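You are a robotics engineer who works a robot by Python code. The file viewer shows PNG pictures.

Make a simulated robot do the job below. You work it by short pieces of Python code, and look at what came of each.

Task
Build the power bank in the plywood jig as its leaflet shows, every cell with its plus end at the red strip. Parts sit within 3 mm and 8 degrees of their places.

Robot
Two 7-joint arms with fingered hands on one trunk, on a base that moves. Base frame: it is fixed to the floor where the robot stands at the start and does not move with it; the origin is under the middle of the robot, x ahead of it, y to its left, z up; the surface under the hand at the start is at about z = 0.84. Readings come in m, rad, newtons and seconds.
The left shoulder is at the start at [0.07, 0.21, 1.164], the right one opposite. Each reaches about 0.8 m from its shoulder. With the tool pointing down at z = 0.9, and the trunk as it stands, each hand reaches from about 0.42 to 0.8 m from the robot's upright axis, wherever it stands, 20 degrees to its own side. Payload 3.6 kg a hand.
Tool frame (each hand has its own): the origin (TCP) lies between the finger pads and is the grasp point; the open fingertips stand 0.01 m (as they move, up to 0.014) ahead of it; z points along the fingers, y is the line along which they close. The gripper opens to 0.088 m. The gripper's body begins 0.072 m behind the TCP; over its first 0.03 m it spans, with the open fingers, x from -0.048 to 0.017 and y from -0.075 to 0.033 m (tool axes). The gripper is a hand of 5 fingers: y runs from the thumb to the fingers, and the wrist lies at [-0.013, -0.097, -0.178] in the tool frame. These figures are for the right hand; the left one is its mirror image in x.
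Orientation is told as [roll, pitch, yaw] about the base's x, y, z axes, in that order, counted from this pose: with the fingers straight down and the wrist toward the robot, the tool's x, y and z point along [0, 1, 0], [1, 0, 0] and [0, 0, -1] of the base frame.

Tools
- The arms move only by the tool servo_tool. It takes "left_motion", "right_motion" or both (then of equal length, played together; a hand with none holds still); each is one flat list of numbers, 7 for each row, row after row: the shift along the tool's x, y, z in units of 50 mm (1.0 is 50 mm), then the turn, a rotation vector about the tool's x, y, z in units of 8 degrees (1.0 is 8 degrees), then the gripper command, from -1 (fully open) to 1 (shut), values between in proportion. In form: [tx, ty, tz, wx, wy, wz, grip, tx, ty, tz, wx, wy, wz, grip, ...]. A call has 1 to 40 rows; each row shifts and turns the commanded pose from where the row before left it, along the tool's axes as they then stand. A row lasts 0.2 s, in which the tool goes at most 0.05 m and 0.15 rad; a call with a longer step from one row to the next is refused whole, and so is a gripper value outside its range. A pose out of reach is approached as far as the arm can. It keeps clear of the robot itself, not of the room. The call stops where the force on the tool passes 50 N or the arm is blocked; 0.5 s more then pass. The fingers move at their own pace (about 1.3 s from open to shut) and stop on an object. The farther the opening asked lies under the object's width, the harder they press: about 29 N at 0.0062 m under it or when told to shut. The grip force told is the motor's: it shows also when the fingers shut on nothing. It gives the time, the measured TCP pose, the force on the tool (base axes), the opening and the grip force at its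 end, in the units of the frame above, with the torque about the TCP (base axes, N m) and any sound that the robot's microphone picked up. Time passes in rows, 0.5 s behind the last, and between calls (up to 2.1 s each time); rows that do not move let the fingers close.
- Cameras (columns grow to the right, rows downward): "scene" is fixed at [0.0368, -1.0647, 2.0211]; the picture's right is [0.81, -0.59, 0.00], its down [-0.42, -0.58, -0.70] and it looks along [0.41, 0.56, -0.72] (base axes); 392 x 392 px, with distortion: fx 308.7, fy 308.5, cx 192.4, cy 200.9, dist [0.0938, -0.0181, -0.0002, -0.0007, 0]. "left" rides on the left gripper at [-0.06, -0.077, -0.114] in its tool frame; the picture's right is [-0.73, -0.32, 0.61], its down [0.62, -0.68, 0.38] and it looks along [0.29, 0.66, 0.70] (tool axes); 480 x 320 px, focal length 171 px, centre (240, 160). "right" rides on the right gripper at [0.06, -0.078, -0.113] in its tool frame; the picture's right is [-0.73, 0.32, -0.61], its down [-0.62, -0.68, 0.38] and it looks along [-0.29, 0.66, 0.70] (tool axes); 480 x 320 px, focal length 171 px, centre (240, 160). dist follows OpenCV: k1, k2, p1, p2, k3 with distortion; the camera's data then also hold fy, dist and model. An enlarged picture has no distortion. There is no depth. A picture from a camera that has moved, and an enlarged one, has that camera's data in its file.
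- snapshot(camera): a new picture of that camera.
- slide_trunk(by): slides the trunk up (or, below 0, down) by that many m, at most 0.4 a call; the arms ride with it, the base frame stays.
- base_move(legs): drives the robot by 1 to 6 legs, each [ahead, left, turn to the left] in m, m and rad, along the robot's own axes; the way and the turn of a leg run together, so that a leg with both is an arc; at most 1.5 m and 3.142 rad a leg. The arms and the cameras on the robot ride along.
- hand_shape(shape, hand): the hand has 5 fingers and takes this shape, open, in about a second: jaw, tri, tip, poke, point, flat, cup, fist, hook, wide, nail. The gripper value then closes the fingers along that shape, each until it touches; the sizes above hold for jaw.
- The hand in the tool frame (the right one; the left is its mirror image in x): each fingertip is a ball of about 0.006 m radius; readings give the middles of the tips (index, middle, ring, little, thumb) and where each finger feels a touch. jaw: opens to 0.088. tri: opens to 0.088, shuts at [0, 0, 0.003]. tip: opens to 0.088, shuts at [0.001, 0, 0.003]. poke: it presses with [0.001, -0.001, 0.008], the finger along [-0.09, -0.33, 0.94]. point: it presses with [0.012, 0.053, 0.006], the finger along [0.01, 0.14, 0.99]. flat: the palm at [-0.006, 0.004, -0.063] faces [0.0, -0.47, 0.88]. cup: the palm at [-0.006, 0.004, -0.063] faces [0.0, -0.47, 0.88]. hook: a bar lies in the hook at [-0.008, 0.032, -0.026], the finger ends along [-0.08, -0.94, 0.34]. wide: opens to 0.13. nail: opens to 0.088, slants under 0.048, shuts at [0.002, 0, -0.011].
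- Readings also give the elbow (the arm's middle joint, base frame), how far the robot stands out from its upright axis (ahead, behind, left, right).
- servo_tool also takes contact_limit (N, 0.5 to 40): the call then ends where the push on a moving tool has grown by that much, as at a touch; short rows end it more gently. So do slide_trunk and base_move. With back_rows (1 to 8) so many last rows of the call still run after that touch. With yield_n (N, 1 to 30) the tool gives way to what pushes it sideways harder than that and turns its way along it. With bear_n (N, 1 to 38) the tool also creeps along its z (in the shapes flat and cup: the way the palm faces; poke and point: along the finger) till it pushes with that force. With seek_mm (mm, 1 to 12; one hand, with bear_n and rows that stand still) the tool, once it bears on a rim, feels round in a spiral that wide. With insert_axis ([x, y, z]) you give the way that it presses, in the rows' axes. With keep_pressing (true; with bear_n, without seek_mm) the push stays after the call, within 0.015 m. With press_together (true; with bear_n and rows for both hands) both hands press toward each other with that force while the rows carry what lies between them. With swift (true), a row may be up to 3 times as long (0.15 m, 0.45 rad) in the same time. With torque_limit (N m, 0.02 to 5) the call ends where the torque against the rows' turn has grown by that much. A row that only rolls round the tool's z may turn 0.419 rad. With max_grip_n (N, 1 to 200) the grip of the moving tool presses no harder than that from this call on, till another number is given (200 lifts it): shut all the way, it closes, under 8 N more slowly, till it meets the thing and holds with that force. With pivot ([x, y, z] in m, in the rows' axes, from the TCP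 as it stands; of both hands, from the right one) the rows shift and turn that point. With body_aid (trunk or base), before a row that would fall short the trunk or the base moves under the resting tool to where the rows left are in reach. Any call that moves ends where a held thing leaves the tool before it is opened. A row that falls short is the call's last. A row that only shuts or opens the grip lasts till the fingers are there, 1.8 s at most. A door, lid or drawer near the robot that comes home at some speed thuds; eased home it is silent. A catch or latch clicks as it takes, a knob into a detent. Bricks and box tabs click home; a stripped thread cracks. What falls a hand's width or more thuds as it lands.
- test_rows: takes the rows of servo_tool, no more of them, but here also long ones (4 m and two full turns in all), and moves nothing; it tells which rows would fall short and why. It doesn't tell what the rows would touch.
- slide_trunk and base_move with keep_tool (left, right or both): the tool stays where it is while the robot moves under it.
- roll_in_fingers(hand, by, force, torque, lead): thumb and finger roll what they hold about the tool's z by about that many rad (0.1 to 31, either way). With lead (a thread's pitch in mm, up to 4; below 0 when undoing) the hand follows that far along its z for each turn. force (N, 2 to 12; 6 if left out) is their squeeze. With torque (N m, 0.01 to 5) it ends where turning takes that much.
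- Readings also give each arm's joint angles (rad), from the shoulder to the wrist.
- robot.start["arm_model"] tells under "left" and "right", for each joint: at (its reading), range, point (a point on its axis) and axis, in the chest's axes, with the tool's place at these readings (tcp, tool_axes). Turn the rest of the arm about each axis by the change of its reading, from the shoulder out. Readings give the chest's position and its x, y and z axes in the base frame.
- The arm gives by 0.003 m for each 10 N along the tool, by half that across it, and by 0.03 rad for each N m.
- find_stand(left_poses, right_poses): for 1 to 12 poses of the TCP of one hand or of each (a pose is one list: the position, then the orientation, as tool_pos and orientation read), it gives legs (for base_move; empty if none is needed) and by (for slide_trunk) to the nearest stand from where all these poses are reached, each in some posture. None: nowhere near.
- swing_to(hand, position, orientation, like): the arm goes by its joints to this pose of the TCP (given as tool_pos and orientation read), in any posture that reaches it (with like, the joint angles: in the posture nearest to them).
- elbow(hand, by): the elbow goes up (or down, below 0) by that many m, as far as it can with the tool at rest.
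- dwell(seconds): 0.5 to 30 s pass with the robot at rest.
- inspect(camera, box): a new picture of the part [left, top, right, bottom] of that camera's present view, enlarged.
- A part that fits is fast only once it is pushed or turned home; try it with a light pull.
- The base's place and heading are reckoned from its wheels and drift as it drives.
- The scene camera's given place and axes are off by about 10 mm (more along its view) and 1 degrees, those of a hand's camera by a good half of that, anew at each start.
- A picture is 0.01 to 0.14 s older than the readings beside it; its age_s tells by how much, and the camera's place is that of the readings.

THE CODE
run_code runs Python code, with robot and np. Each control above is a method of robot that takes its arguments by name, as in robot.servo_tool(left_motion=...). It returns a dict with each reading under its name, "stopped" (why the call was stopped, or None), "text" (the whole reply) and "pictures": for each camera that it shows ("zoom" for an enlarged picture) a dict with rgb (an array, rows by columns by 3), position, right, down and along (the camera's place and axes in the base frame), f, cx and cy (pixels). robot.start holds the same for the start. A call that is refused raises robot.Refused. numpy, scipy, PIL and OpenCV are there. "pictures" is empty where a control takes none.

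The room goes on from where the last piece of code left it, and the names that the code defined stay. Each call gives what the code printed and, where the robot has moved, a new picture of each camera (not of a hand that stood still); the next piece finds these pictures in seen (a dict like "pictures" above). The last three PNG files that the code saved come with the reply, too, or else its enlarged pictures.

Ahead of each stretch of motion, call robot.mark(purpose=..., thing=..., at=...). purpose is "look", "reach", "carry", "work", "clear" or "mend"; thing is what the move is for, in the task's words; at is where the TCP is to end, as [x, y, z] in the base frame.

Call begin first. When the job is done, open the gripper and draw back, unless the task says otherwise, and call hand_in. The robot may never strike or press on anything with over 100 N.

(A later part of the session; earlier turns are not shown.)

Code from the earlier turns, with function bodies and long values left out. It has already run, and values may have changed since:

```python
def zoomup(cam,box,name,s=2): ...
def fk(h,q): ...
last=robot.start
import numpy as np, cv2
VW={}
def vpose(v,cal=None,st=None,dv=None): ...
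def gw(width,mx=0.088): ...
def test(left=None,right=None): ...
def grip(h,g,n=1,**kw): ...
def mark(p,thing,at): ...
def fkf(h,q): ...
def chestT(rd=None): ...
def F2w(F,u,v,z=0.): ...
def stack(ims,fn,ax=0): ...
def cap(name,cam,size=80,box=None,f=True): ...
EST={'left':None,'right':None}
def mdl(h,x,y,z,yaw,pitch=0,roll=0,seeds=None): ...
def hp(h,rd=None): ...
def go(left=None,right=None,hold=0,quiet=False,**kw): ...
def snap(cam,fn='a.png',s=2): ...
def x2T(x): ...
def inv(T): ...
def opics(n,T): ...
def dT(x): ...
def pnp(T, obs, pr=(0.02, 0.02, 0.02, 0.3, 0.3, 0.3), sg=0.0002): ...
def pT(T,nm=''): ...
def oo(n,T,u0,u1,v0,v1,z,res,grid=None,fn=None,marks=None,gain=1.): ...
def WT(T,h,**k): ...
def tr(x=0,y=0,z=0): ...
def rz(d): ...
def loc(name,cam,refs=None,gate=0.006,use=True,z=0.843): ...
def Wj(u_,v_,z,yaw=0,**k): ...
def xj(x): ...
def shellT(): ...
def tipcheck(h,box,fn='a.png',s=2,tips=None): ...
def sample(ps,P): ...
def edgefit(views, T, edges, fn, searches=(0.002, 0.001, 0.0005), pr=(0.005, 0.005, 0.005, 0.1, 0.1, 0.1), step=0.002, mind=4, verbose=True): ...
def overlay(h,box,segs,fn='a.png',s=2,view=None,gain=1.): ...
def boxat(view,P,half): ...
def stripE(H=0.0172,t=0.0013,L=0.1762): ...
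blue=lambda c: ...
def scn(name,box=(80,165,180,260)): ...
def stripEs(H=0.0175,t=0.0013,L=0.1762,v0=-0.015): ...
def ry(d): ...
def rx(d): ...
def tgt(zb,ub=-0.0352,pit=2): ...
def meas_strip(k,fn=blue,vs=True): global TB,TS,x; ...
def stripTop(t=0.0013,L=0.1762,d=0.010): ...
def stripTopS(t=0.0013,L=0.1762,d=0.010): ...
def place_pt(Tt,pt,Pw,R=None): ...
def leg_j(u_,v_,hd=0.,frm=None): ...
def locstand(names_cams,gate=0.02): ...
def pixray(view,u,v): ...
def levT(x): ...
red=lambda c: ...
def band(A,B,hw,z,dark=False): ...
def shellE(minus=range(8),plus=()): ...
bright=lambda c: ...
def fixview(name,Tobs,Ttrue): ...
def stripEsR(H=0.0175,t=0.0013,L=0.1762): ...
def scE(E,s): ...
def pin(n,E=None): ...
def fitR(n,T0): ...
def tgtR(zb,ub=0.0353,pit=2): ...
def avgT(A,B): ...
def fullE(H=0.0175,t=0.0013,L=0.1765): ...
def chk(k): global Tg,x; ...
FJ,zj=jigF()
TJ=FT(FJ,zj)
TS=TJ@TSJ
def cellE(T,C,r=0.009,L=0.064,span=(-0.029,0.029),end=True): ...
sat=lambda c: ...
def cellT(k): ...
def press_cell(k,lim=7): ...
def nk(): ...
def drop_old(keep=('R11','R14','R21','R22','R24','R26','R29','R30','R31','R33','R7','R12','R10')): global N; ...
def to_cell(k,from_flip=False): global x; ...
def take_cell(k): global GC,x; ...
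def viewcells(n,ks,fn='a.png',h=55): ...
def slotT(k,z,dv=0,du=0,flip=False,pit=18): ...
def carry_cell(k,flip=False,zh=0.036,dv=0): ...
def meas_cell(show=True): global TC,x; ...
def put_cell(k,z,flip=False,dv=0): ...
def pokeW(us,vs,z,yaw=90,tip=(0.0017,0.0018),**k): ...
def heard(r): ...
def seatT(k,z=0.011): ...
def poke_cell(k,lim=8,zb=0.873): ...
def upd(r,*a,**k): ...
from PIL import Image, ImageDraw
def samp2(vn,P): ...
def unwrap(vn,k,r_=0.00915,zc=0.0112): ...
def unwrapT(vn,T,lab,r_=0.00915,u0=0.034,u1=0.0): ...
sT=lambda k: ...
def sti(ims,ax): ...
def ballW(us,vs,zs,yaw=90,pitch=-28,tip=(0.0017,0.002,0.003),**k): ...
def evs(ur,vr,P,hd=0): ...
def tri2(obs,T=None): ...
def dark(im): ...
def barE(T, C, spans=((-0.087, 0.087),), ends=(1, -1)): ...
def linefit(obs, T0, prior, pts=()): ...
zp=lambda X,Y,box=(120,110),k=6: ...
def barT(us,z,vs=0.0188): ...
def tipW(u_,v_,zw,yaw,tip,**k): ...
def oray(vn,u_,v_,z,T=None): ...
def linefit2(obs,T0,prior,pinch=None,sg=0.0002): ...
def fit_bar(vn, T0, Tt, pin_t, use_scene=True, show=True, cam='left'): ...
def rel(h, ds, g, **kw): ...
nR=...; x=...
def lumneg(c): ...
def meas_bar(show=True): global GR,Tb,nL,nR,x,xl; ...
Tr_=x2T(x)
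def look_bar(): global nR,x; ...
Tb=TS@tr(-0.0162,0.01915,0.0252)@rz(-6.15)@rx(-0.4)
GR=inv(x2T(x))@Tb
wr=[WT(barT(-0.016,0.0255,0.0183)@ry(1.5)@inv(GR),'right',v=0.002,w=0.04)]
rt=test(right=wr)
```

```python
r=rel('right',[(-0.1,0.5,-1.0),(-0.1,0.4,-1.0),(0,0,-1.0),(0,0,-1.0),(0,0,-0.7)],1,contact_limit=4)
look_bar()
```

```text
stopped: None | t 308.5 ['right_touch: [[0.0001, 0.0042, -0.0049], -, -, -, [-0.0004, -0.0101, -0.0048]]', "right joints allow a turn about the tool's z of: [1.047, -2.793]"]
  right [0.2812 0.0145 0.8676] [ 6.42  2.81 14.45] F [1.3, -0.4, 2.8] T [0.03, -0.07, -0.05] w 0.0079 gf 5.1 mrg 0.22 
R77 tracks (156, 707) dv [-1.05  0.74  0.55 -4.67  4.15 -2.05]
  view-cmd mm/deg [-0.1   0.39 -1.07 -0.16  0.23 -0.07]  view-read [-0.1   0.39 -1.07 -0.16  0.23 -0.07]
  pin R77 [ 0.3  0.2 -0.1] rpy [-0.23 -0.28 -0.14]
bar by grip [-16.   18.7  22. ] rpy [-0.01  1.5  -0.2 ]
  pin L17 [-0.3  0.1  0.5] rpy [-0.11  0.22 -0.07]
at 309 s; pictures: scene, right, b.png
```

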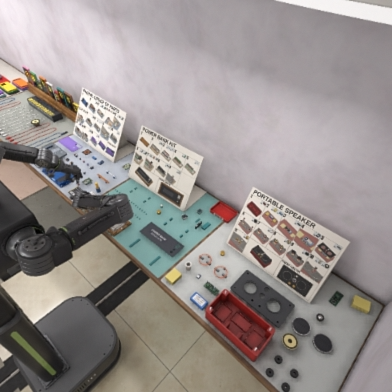

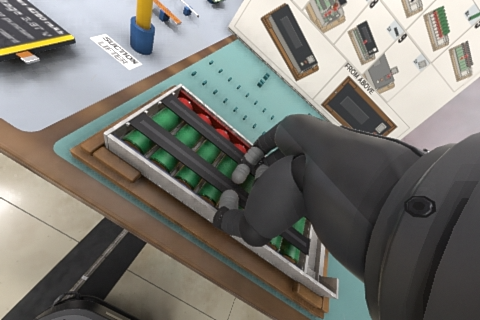

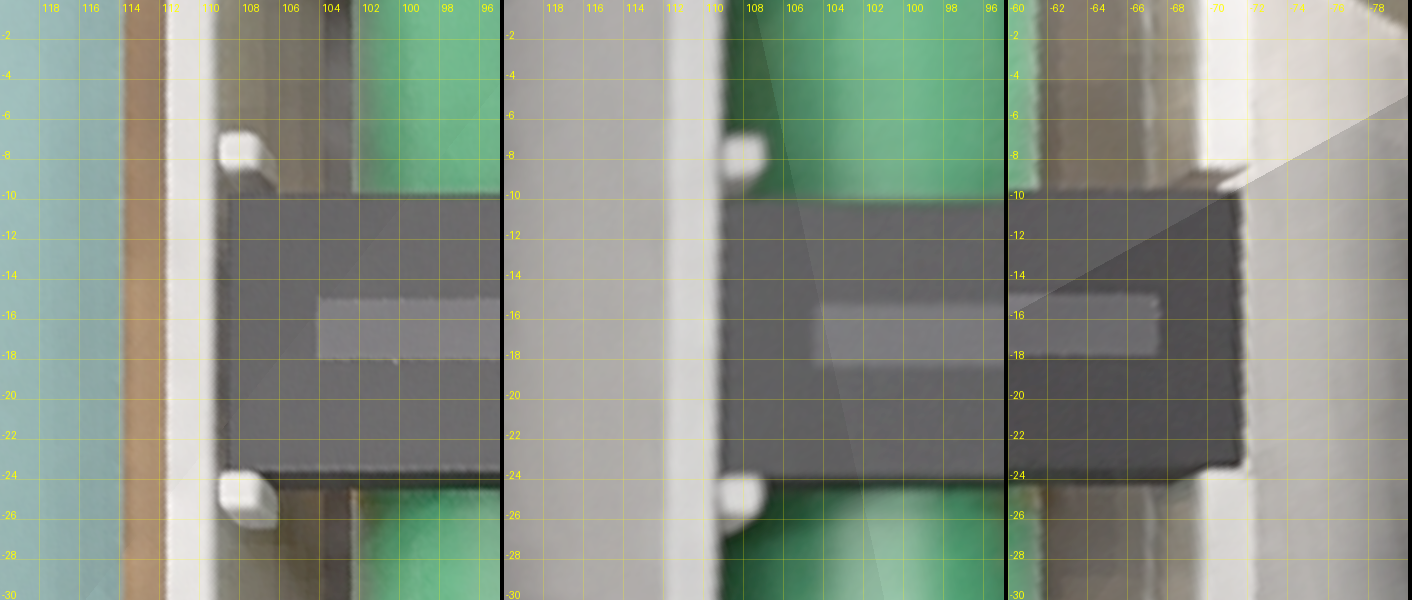

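```python
mark('work','hold-down bar',hp('right')[:3]-[0,0,0.002])
r=rel('right',[(0,0,-0.8)]*4,1,contact_limit=5)
print(r['right_fingertips'])
```

```text
>>> HEARD 309.9 ['heard: snap']
stopped: stopped in row 4 (right hand): the force on the tool changed by as much as was asked; the commanded pose now lies on the row's line, as far along as the tool got | t 309.9 ['right_touch: [[-0.0006, 0.0048, -0.0051], -, -, -, [-0.0016, -0.0096, -0.0052]]', 'heard: snap', "right joints allow a turn about the tool's z of: [1.047, -2.793]", "stopped in row 4 (right hand): the force on the tool changed by as much as was asked; the commanded pose now lies on the row's line, as far along as the tool got"]
  right [0.2811 0.0144 0.8679] [ 6.3   2.92 14.39] F [2.3, 0.3, -1.7] T [0.03, 0.0, -0.02] w 0.0079 gf 4.7 mrg 0.22 
[[0.0025, 0.009, -0.0095], [-0.0069, -0.0021, -0.0484], [-0.0207, -0.0042, -0.0536], [-0.0309, -0.0056, -0.0583], [0.0027, -0.0129, -0.0108]]
at 310 s; pictures: scene
```

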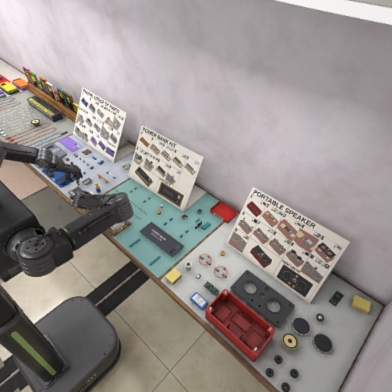

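```python
mark('clear','hold-down bar',F2w(FJ,0.03,-0.10,0.95))
r=grip('right',gw(0.0145))
a=xj(hp('right'))
wr=[Wj(a[0]/1e3,a[1]/1e3,0.885,a[5],roll=a[3],pitch=a[4],v=0.01,b=0.01),Wj(0.04,-0.16,0.95,0)]
rt=test(right=wr)
if 'every row' in rt['text']:
    r=go(right=wr,quiet=True)
    drop_old(); nR='R%d'%nk(); x=loc(nR,'right')
    oo(nR,TS,-0.045,0.045,-0.12,0.115,0.022,0.00016,0.01,'b.png',gain=1.2)
    snap('right','a.png',2)
```

```text
stopped: None | t 311.2 ['right_mean force: [0.66, -0.39, -0.59]', "right joints allow a turn about the tool's z of: [1.047, -2.793]"]
  right [0.2813 0.0147 0.8681] [ 6.42  2.98 14.51] F [0.8, 0.0, 0.1] T [-0.02, 0.02, -0.05] w 0.0158 gf 0.0 mrg 0.23 
rows 9 every row is in reach
right fingertips at the last pose, as now bent (base frame): [[0.399, -0.13, 0.96], [0.385, -0.144, 0.99], [0.387, -0.158, 0.999], [0.386, -0.167, 1.004], [0.371, -0.138, 0.961]]
R78 tracks (100, 257) dv [-0.22 -0.34 -0.06  0.17 -3.    0.15]
  view-cmd mm/deg [ 1.2  -0.23 -2.03 -0.04 -0.11  0.36]  view-read [ 0.33 -1.27 -0.43 -0.1  -0.23  0.05]
at 314 s; pictures: scene, right, b.png, a.png
```

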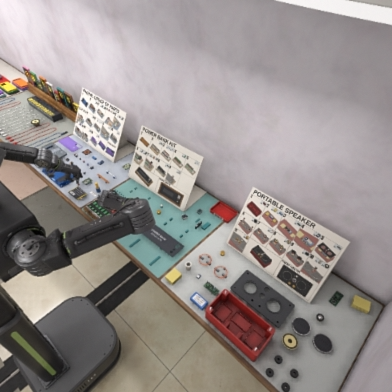

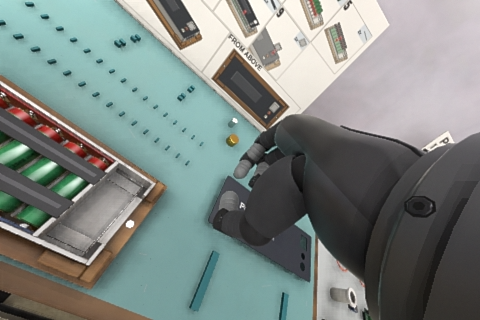

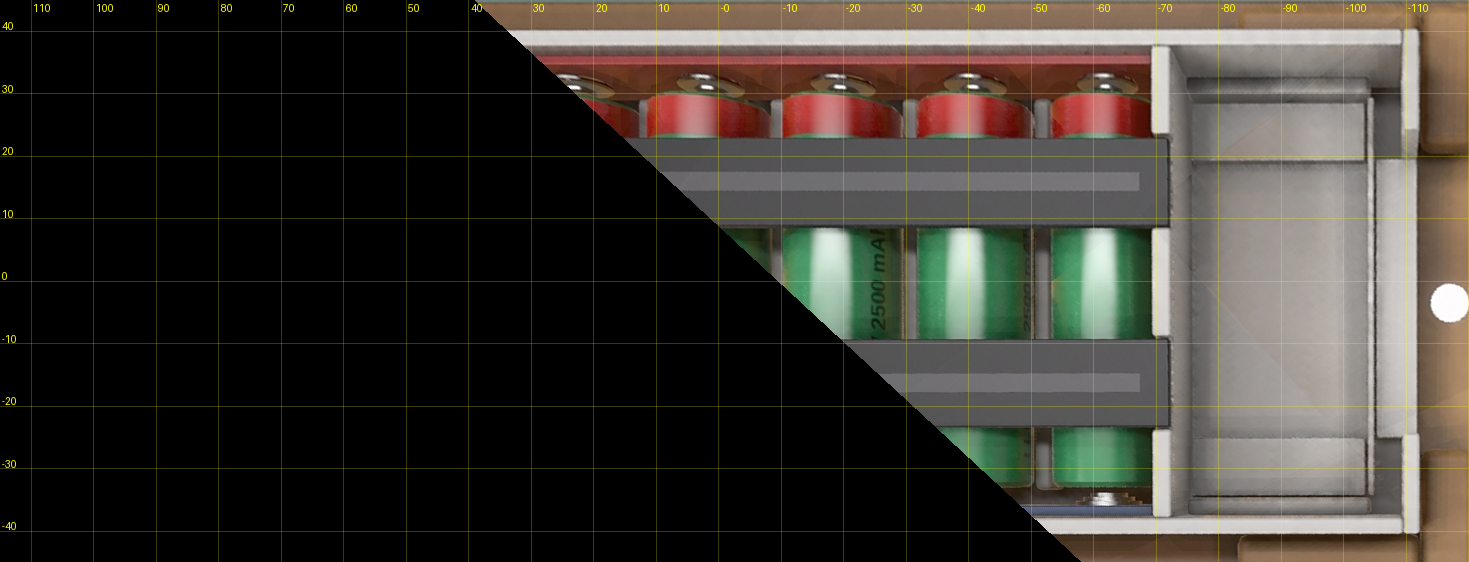

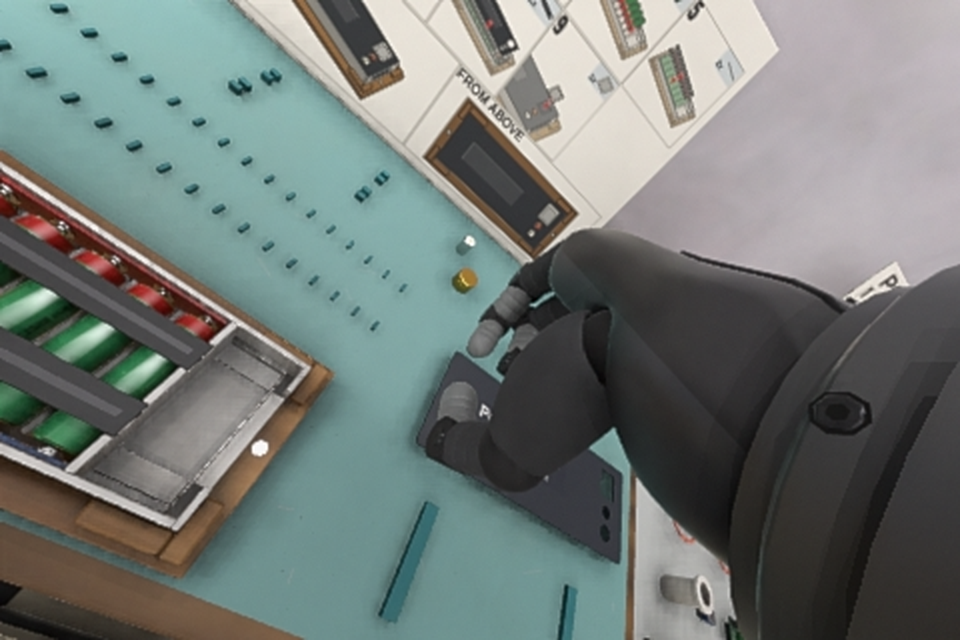

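```python
TLf=TJ@tr(0.272,-0.05,-0.008)@ry(-75)
def flat(vn,T,u0,u1,v0,v1,res,z=0,gain=1.0):
    U,V=np.meshgrid(np.arange(u1,u0,-res),np.arange(v1,v0,-res),indexing='ij')
    P=(np.stack([U,V,0*U+z,np.ones_like(U)],-1)@T.T)[...,:3]
    return Image.fromarray(np.clip(samp2(vn,P)*gain,0,255).astype(np.uint8))
flat('R76',TLf,0.0,0.33,-0.22,0.23,0.0003).save('a.png')
flat('L15',TLf,0.0,0.33,-0.22,0.23,0.0003).save('b.png')
```

```text
at 314 s; pictures: a.png, b.png
```

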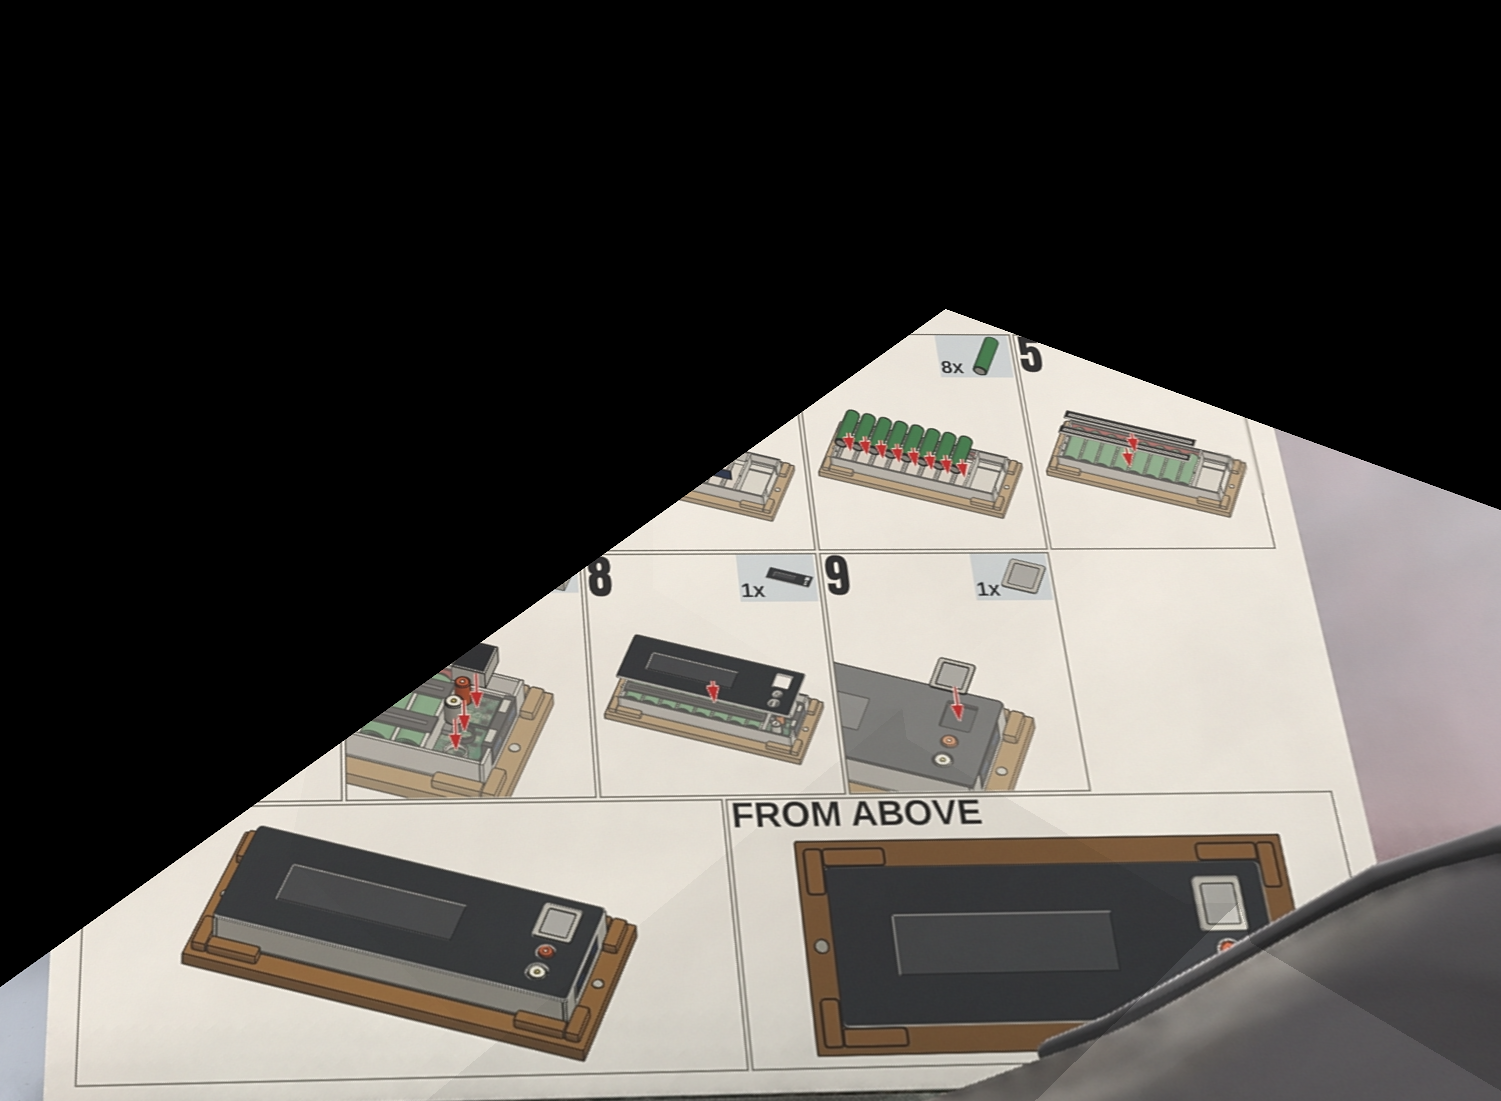

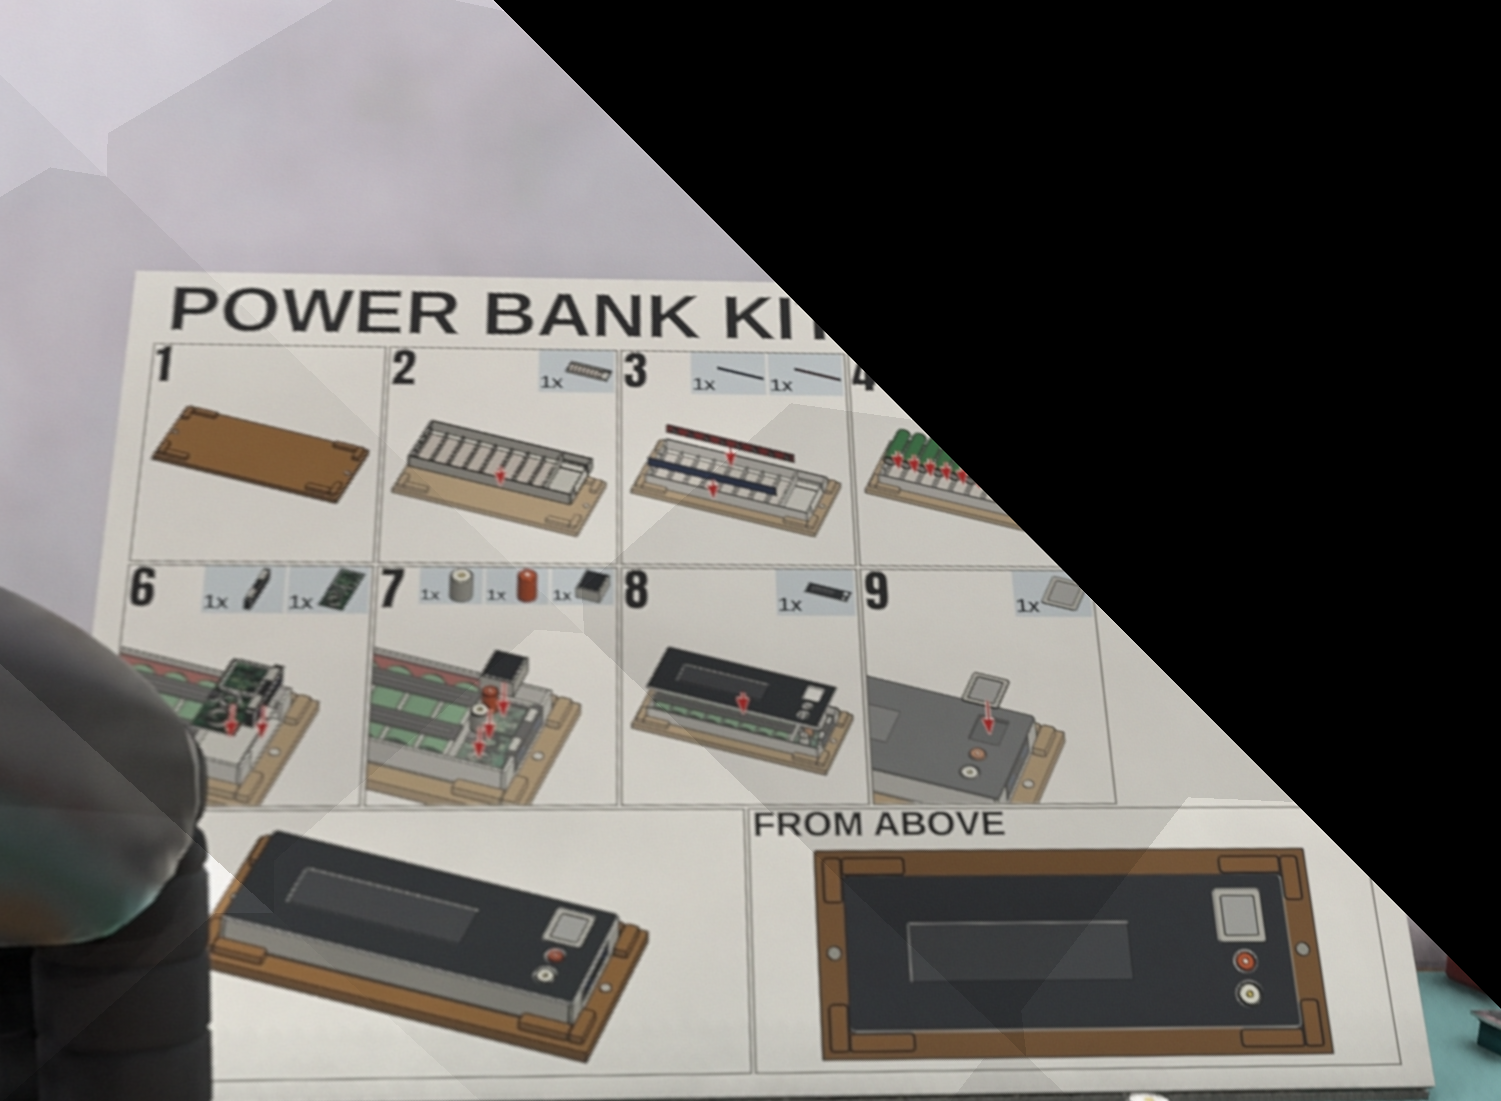

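```python
vs_=[nR,'R59','L12']
for v_ in vs_+['R30']: print(v_,np.round((inv(TS)@np.r_[vpose(VW[v_])[1],1])[:3]*1e3))
stack([oo(v_,TS,-0.043,0.043,-0.118,-0.068,0.005,0.0001,0.005,gain=1.15) for v_ in vs_],'a.png',1)
```

```text
R78 [ -35. -107.  214.]
R59 [ -54. -131.  151.]
L12 [-65. -41. 164.]
R30 [  6. -60. 186.]
at 314 s; pictures: a.png
```

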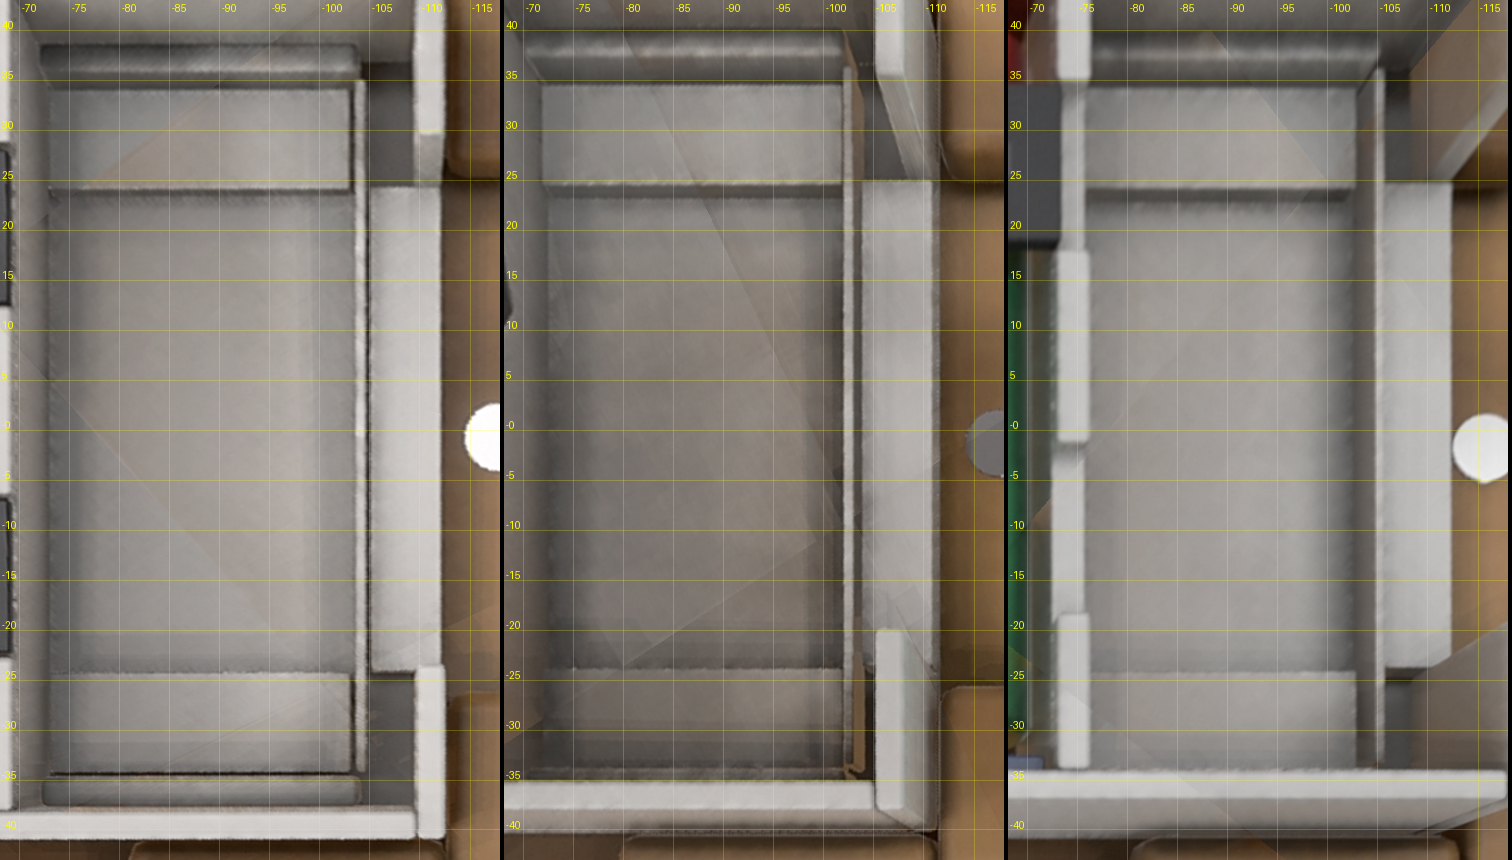

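```python
zoomup('scene',[312,278,378,322],'a.png',3)
ims=[flat(v_,TLf,0.085,0.165,0.075,0.20,0.00016,gain=1.1) for v_ in ['L15','L12']]
stack(ims,'b.png',1)
print([k_ for k_ in VW if k_.startswith('L')])
```

```text
['L0', 'L1', 'L2', 'L3', 'L4', 'L5', 'L6', 'L7', 'L8', 'L9', 'L10', 'L11', 'L12', 'L13', 'L14', 'L15', 'L16', 'L17']
at 314 s; pictures: a.png, b.png
```

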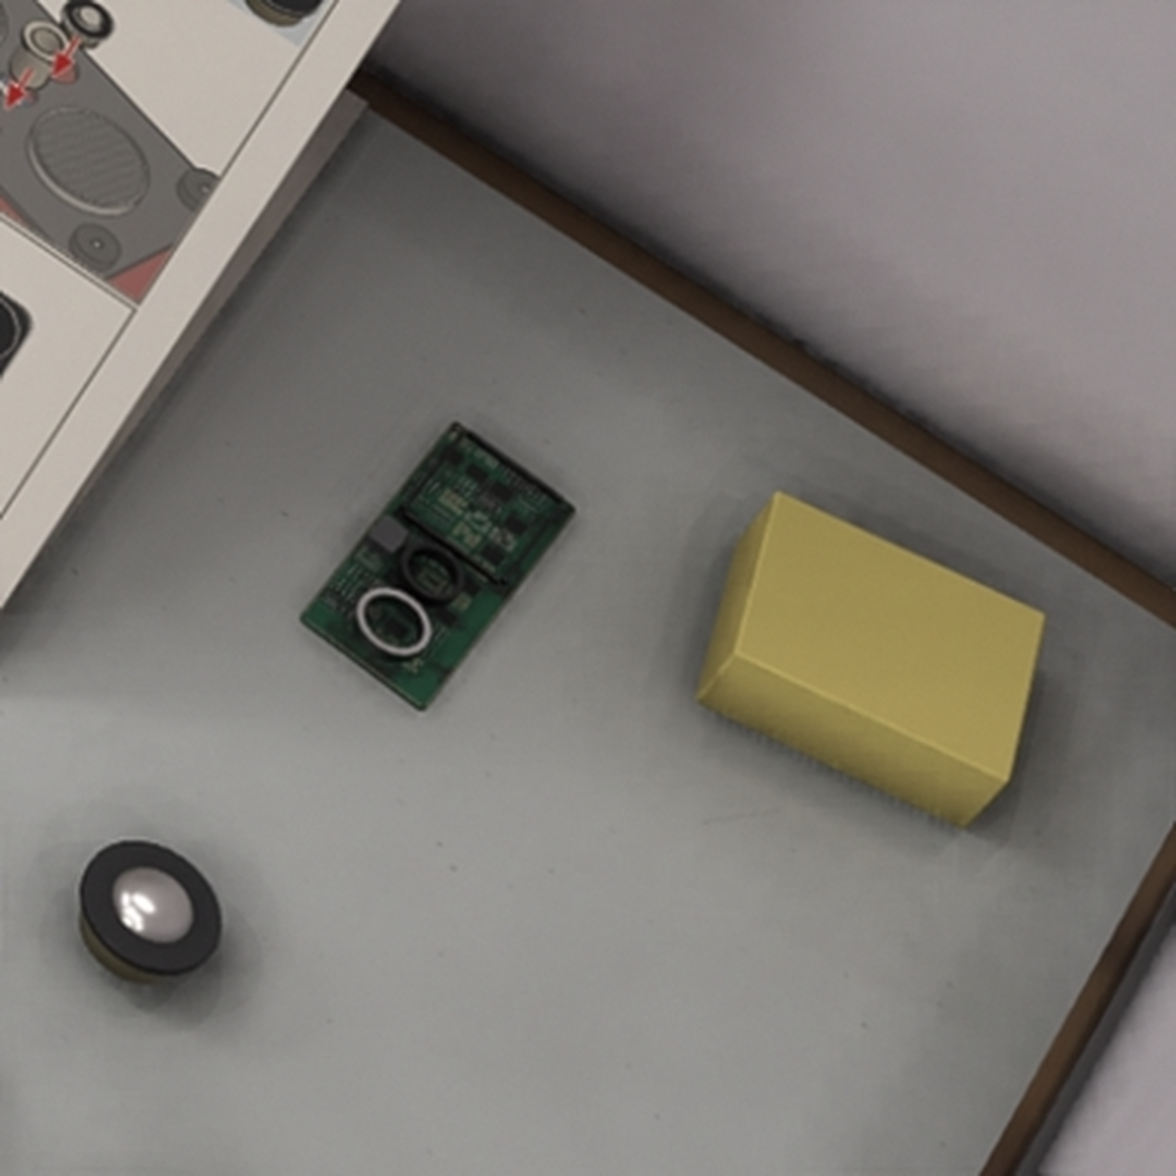

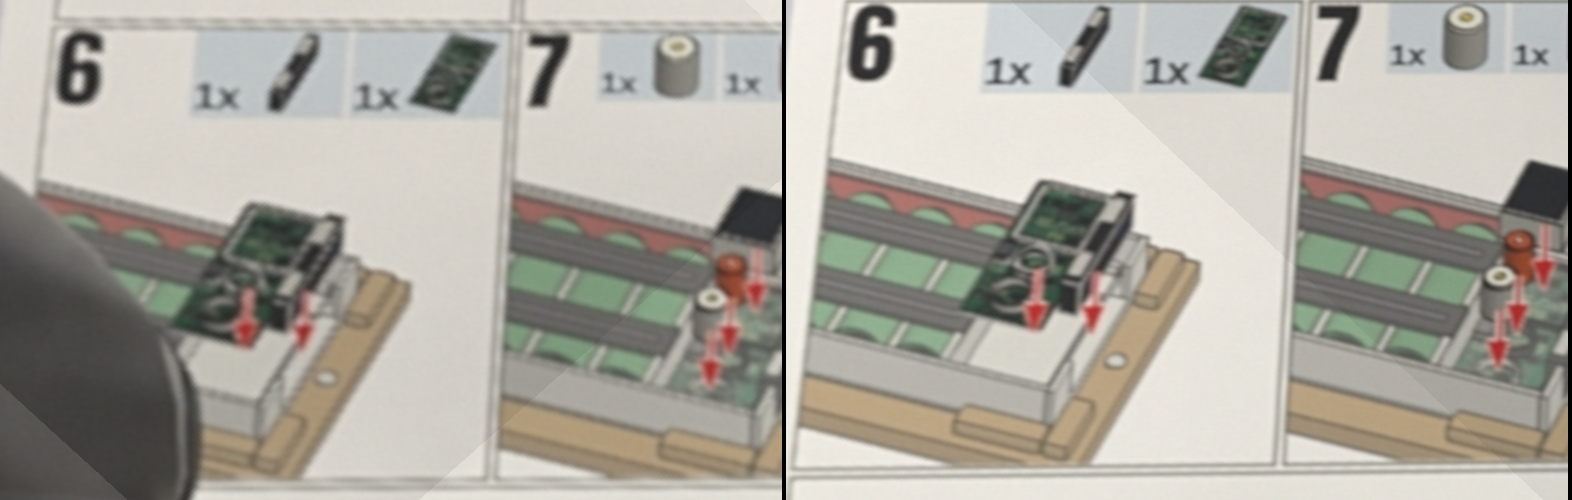

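```python
vs_=['R22','R68',nR]
for v_ in vs_+['R21','R24','S2']: print(v_,np.round((inv(TJ)@np.r_[vpose(VW[v_])[1],1])[:3]*1e3))
stack([oo(v_,TJ,0.225,0.32,-0.425,-0.335,0.0075,0.00018,0.01,gain=1.3) for v_ in ['R22','R68','S2']],'a.png',1)
stack([oo(v_,TJ,0.225,0.32,-0.425,-0.335,0.0075,0.00018,0.01,gain=1.3) for v_ in ['R21','R24','L9']],'b.png',1)
```

```text
R22 [ 150. -340.  155.]
R68 [  88. -260.  193.]
R78 [ -33. -107.  213.]
R21 [-50. -61. 197.]
R24 [110. -32. 157.]
S2 [ -455. -1004.  1173.]
at 314 s; pictures: a.png, b.png
```

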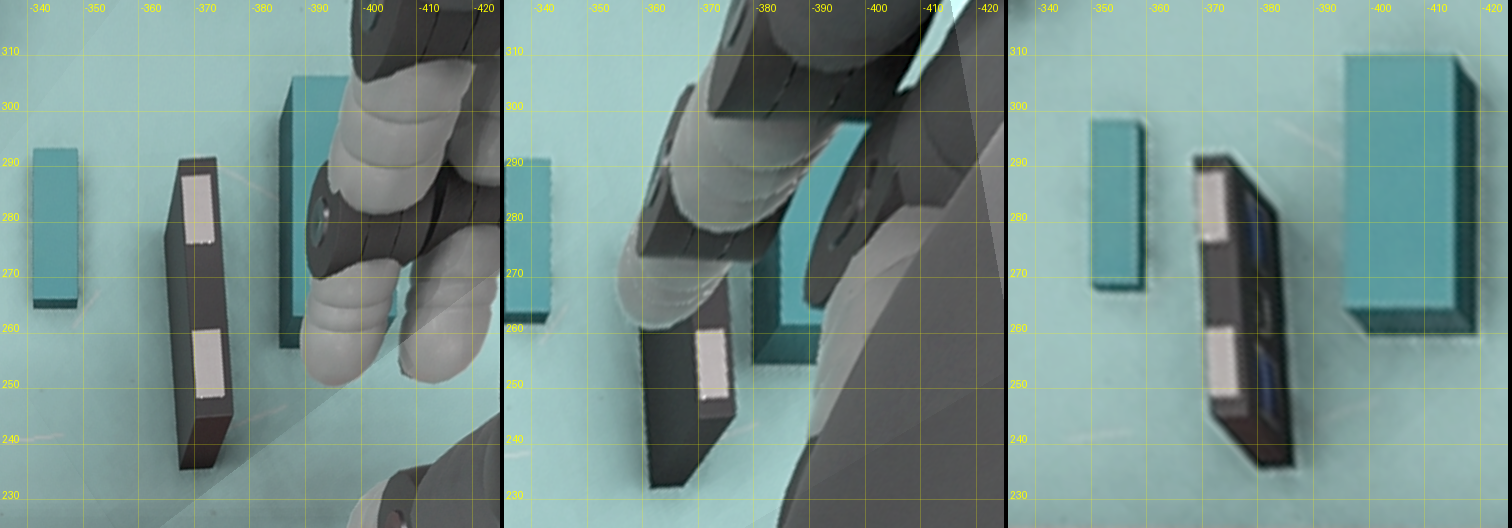

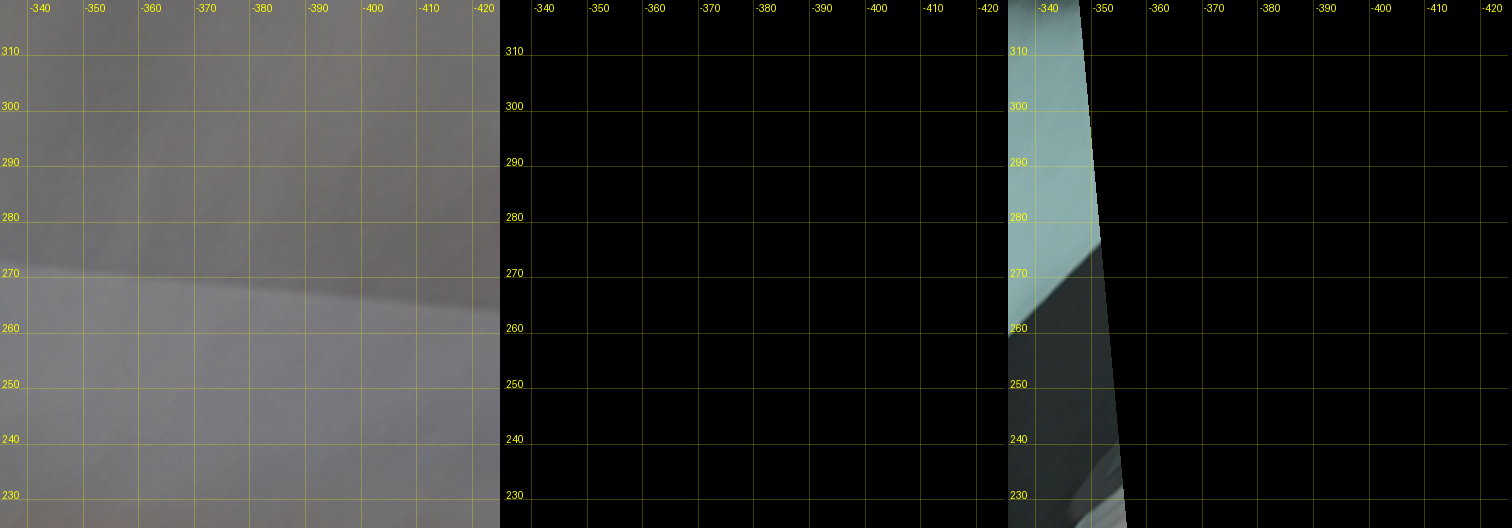

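```python
def gridim(vn,T,u0,u1,v0,v1,res,grid,z=0,gain=1.0):
    I=flat(vn,T,u0,u1,v0,v1,res,z,gain); d=ImageDraw.Draw(I)
    for u_ in np.arange(np.ceil(u0/grid)*grid,u1,grid):
        Y=(u1-u_)/res; d.line([0,Y,I.size[0],Y],fill=(255,255,0)); d.text((1,Y+1),'%d'%round(u_*1e3),fill=(255,0,0))
    for v_ in np.arange(np.ceil(v0/grid)*grid,v1,grid):
        X=(v1-v_)/res; d.line([X,0,X,I.size[1]],fill=(255,255,0)); d.text((X+1,1),'%d'%round(v_*1e3),fill=(255,0,0))
    return I
cap('S23','scene',f=False); VW['S23']['dv']=VW['S2']['dv'].copy()
stack([gridim(v_,TLf,-0.03,0.36,-0.30,-0.05,0.0006,0.05) for v_ in [nR,'S23']],'a.png',1)
gridim('S23',TLf,-0.03,0.40,-1.0,-0.35,0.0006,0.05).save('b.png')
gridim('S23',TJ,-0.12,0.52,-1.2,-0.40,0.0006,0.05,z=-0.009).save('c.png')
```

```text
at 314 s; pictures: a.png, b.png, c.png
```

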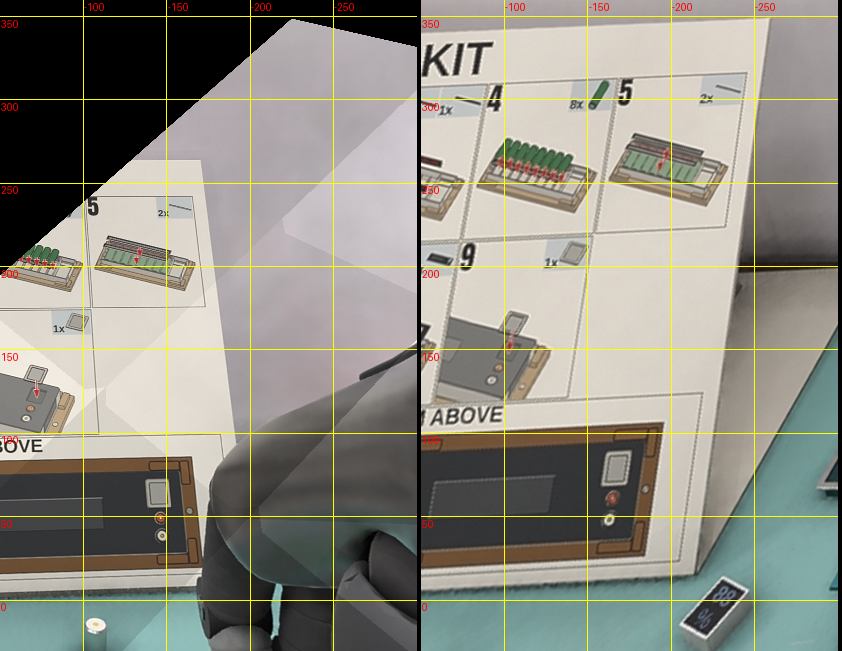

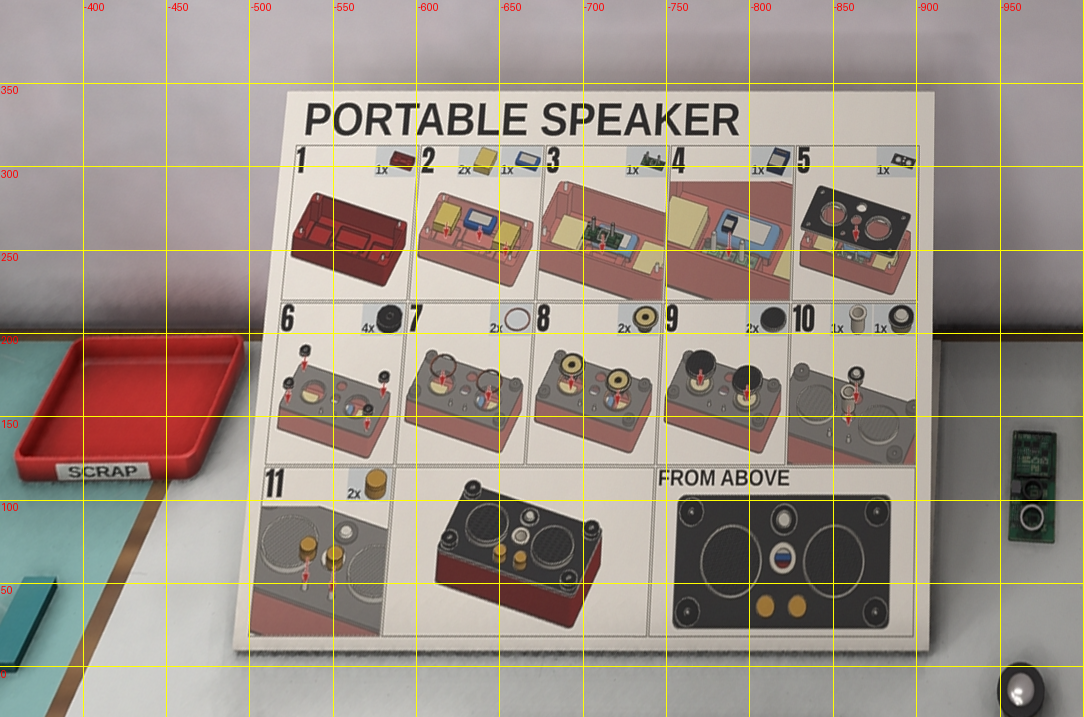

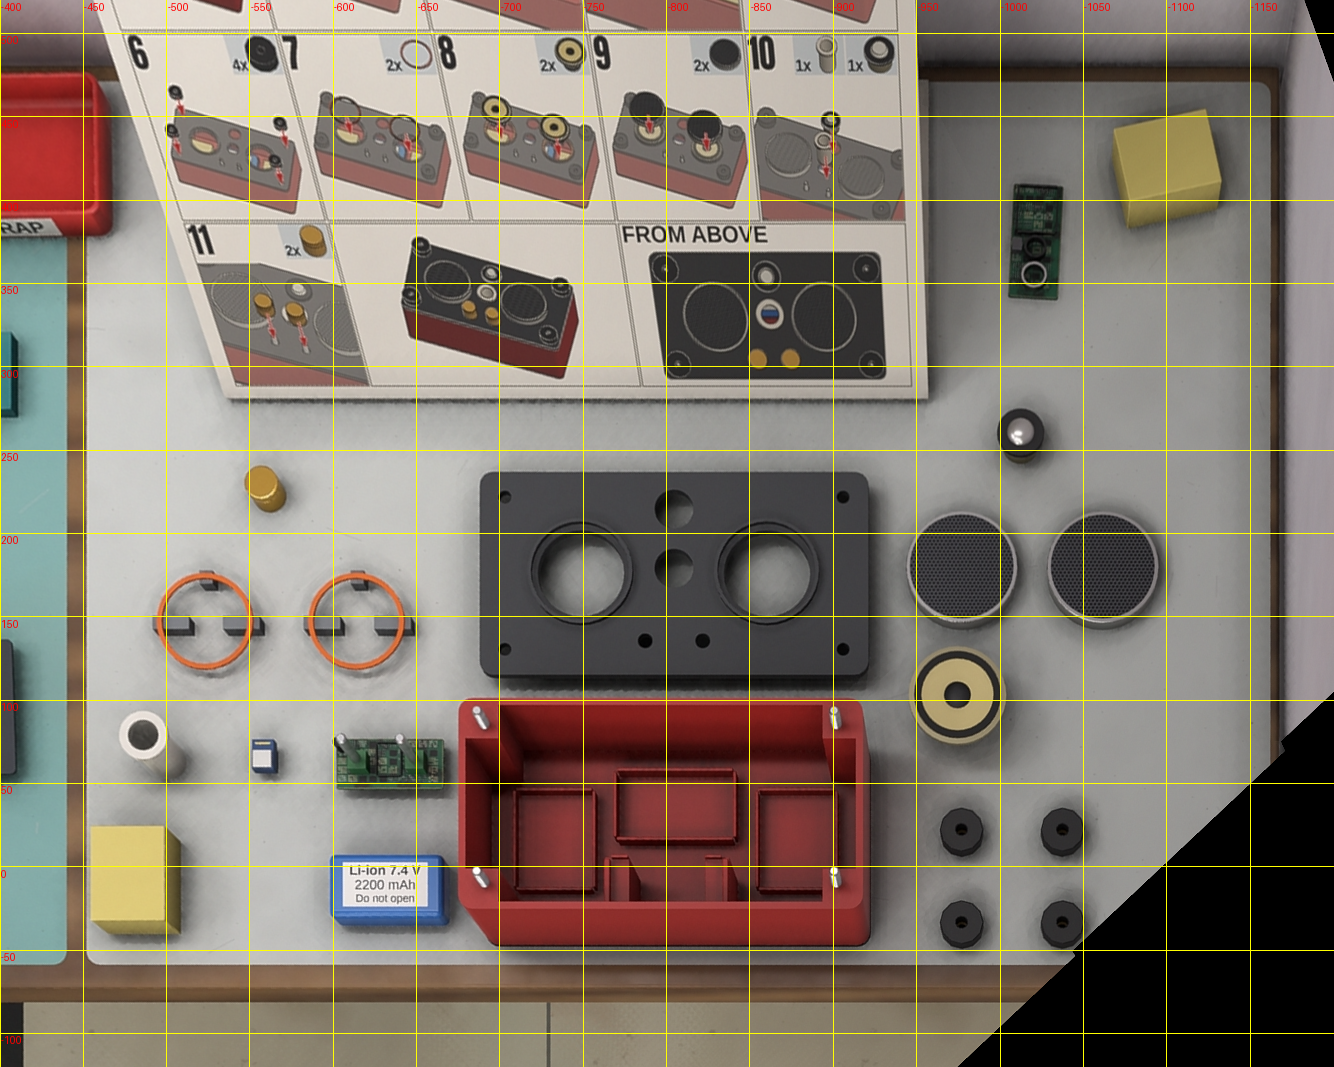

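```python
X,e=tri2([(nR,263.5,-170,0),('S23',349,-259,0)],TLf); top=(inv(TJ)@TLf@np.r_[X*1e-3,1])[:3]; print(np.round(top*1e3),e)
def jpts(h,q):
    # joint points in the robot frame (model)
    return None
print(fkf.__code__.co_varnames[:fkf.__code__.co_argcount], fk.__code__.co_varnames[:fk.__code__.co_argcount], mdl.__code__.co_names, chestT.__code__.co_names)
m=mdl('right',0.685,-0.42,0.85,-3,-20); print(m); print(fkf('right',m[0]))
print(last['chest position'],last['robot x, y, heading'],last['stands out'],last['right_elbow'],last['left_elbow'])
```

```text
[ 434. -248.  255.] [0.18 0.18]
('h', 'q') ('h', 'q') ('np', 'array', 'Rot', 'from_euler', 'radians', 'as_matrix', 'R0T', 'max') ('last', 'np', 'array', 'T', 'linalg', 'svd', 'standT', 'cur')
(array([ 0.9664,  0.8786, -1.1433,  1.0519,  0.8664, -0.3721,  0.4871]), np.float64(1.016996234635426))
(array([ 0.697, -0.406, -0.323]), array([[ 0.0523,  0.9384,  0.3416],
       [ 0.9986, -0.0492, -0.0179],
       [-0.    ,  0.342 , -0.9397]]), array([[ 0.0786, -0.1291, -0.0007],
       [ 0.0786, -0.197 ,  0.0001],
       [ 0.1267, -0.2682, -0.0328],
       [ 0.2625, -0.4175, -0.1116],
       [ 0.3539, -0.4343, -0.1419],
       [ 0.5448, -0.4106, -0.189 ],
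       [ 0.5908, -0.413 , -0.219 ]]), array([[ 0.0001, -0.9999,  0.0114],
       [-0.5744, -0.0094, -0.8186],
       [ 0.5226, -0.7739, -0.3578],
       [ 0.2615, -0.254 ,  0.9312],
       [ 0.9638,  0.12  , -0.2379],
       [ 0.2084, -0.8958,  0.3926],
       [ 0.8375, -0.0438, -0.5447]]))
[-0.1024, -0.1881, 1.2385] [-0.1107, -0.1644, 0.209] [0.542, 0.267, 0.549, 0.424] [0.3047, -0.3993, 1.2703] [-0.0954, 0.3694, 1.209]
at 314 s; pictures: none, as the robot has not moved
```

```python
def evs(ur,vr,P,hd=0):
    out=[]
    for p_ in P:
        h,nm,u_,v_,z,yaw,pit=p_[:7]; rol=p_[7] if len(p_)>7 else 0
        c,s=np.cos(np.radians(hd)),np.sin(np.radians(hd)); du,dv=u_-ur,v_-vr
        m=mdl(h,c*du+s*dv,-s*du+c*dv,z,yaw-hd,pit,rol)
        out.append('%s %s'%(nm,'--' if m is None or m[0] is None or m[1]<-1 else '%.2f'%m[1]))
    print((ur,vr,hd),' | '.join(out))
print(np.round(x2T(Wj(0,0,0.9,-90,roll=10)['x'])[:3,2]@TJ[:3,:3],2),'tool z for yaw -90, roll +10 (jig axes)')
P=[('left','port',0.268,-0.372,0.855,-86,-10,0),('left','port r',0.268,-0.372,0.855,-86,-10,10),('left','port h',0.268,-0.372,0.90,-86,-10,10),('right','brd',0.375,-1.021,0.85,-3,-15),('right','brd h',0.375,-1.021,0.92,-3,-15),('right','brd20',0.375,-1.021,0.85,-3,-20)]
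for s_ in [(-0.30,-0.56,4),(-0.30,-0.58,4),(-0.31,-0.58,0)]: evs(s_[0],s_[1],P,s_[2])
P=[('left','portP',0,-0.108,0.869,-90,-10,10),('left','portP0',0,-0.108,0.869,-90,-10,0),('right','brd15',0,-0.088,0.863,0,-15),('right','brd20',0,-0.088,0.863,0,-20),('right','led',0.228,-0.155,0.855,0,0),('right','disp',0.259,-0.289,0.855,-19,0),('right','disp90',0.259,-0.289,0.855,71,0),('right','win',0.34,-0.316,0.86,0,-15),('left','btn',0.04,0.31,0.855,0,0),('left','btnP',0,-0.088,0.87,0,0)]
for s_ in [(-0.47,0.0,0),(-0.47,-0.05,0),(-0.45,-0.02,0),(-0.43,0.0,0),(-0.45,-0.10,0),(-0.45,-0.10,10)]: evs(s_[0],s_[1],P,s_[2])
```

```text
[ 0.17 -0.   -0.98] tool z for yaw -90, roll +10 (jig axes)
(-0.3, -0.56, 4) port 0.33 | port r 0.54 | port h 0.52 | brd 0.97 | brd h 0.83 | brd20 1.02
(-0.3, -0.58, 4) port 0.29 | port r 0.51 | port h 0.48 | brd 0.99 | brd h 0.81 | brd20 1.09
(-0.31, -0.58, 0) port 0.30 | port r 0.52 | port h 0.49 | brd 0.89 | brd h 0.79 | brd20 0.95
(-0.47, 0.0, 0) portP 0.66 | portP0 0.70 | brd15 0.01 | brd20 -0.01 | led 0.63 | disp 0.59 | disp90 -- | win -- | btn 0.58 | btnP 0.24
(-0.47, -0.05, 0) portP 0.68 | portP0 0.81 | brd15 0.02 | brd20 0.01 | led 0.59 | disp 0.58 | disp90 -- | win -- | btn 0.66 | btnP 0.24
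(-0.45, -0.02, 0) portP 0.64 | portP0 0.76 | brd15 -0.04 | brd20 0.00 | led 0.58 | disp 0.57 | disp90 -- | win -- | btn 0.53 | btnP 0.23
(-0.43, 0.0, 0) portP 0.63 | portP0 0.72 | brd15 -0.09 | brd20 0.01 | led 0.57 | disp 0.57 | disp90 -- | win 0.29 | btn 0.43 | btnP 0.22
(-0.45, -0.1, 0) portP 0.64 | portP0 0.78 | brd15 0.05 | brd20 0.12 | led 0.52 | disp 0.49 | disp90 -- | win -- | btn 0.69 | btnP 0.21
(-0.45, -0.1, 10) portP 0.75 | portP0 0.75 | brd15 0.07 | brd20 0.15 | led 0.48 | disp 0.45 | disp90 -- | win 0.76 | btn 0.71 | btnP 0.25
at 314 s; pictures: none, as the robot has not moved
```

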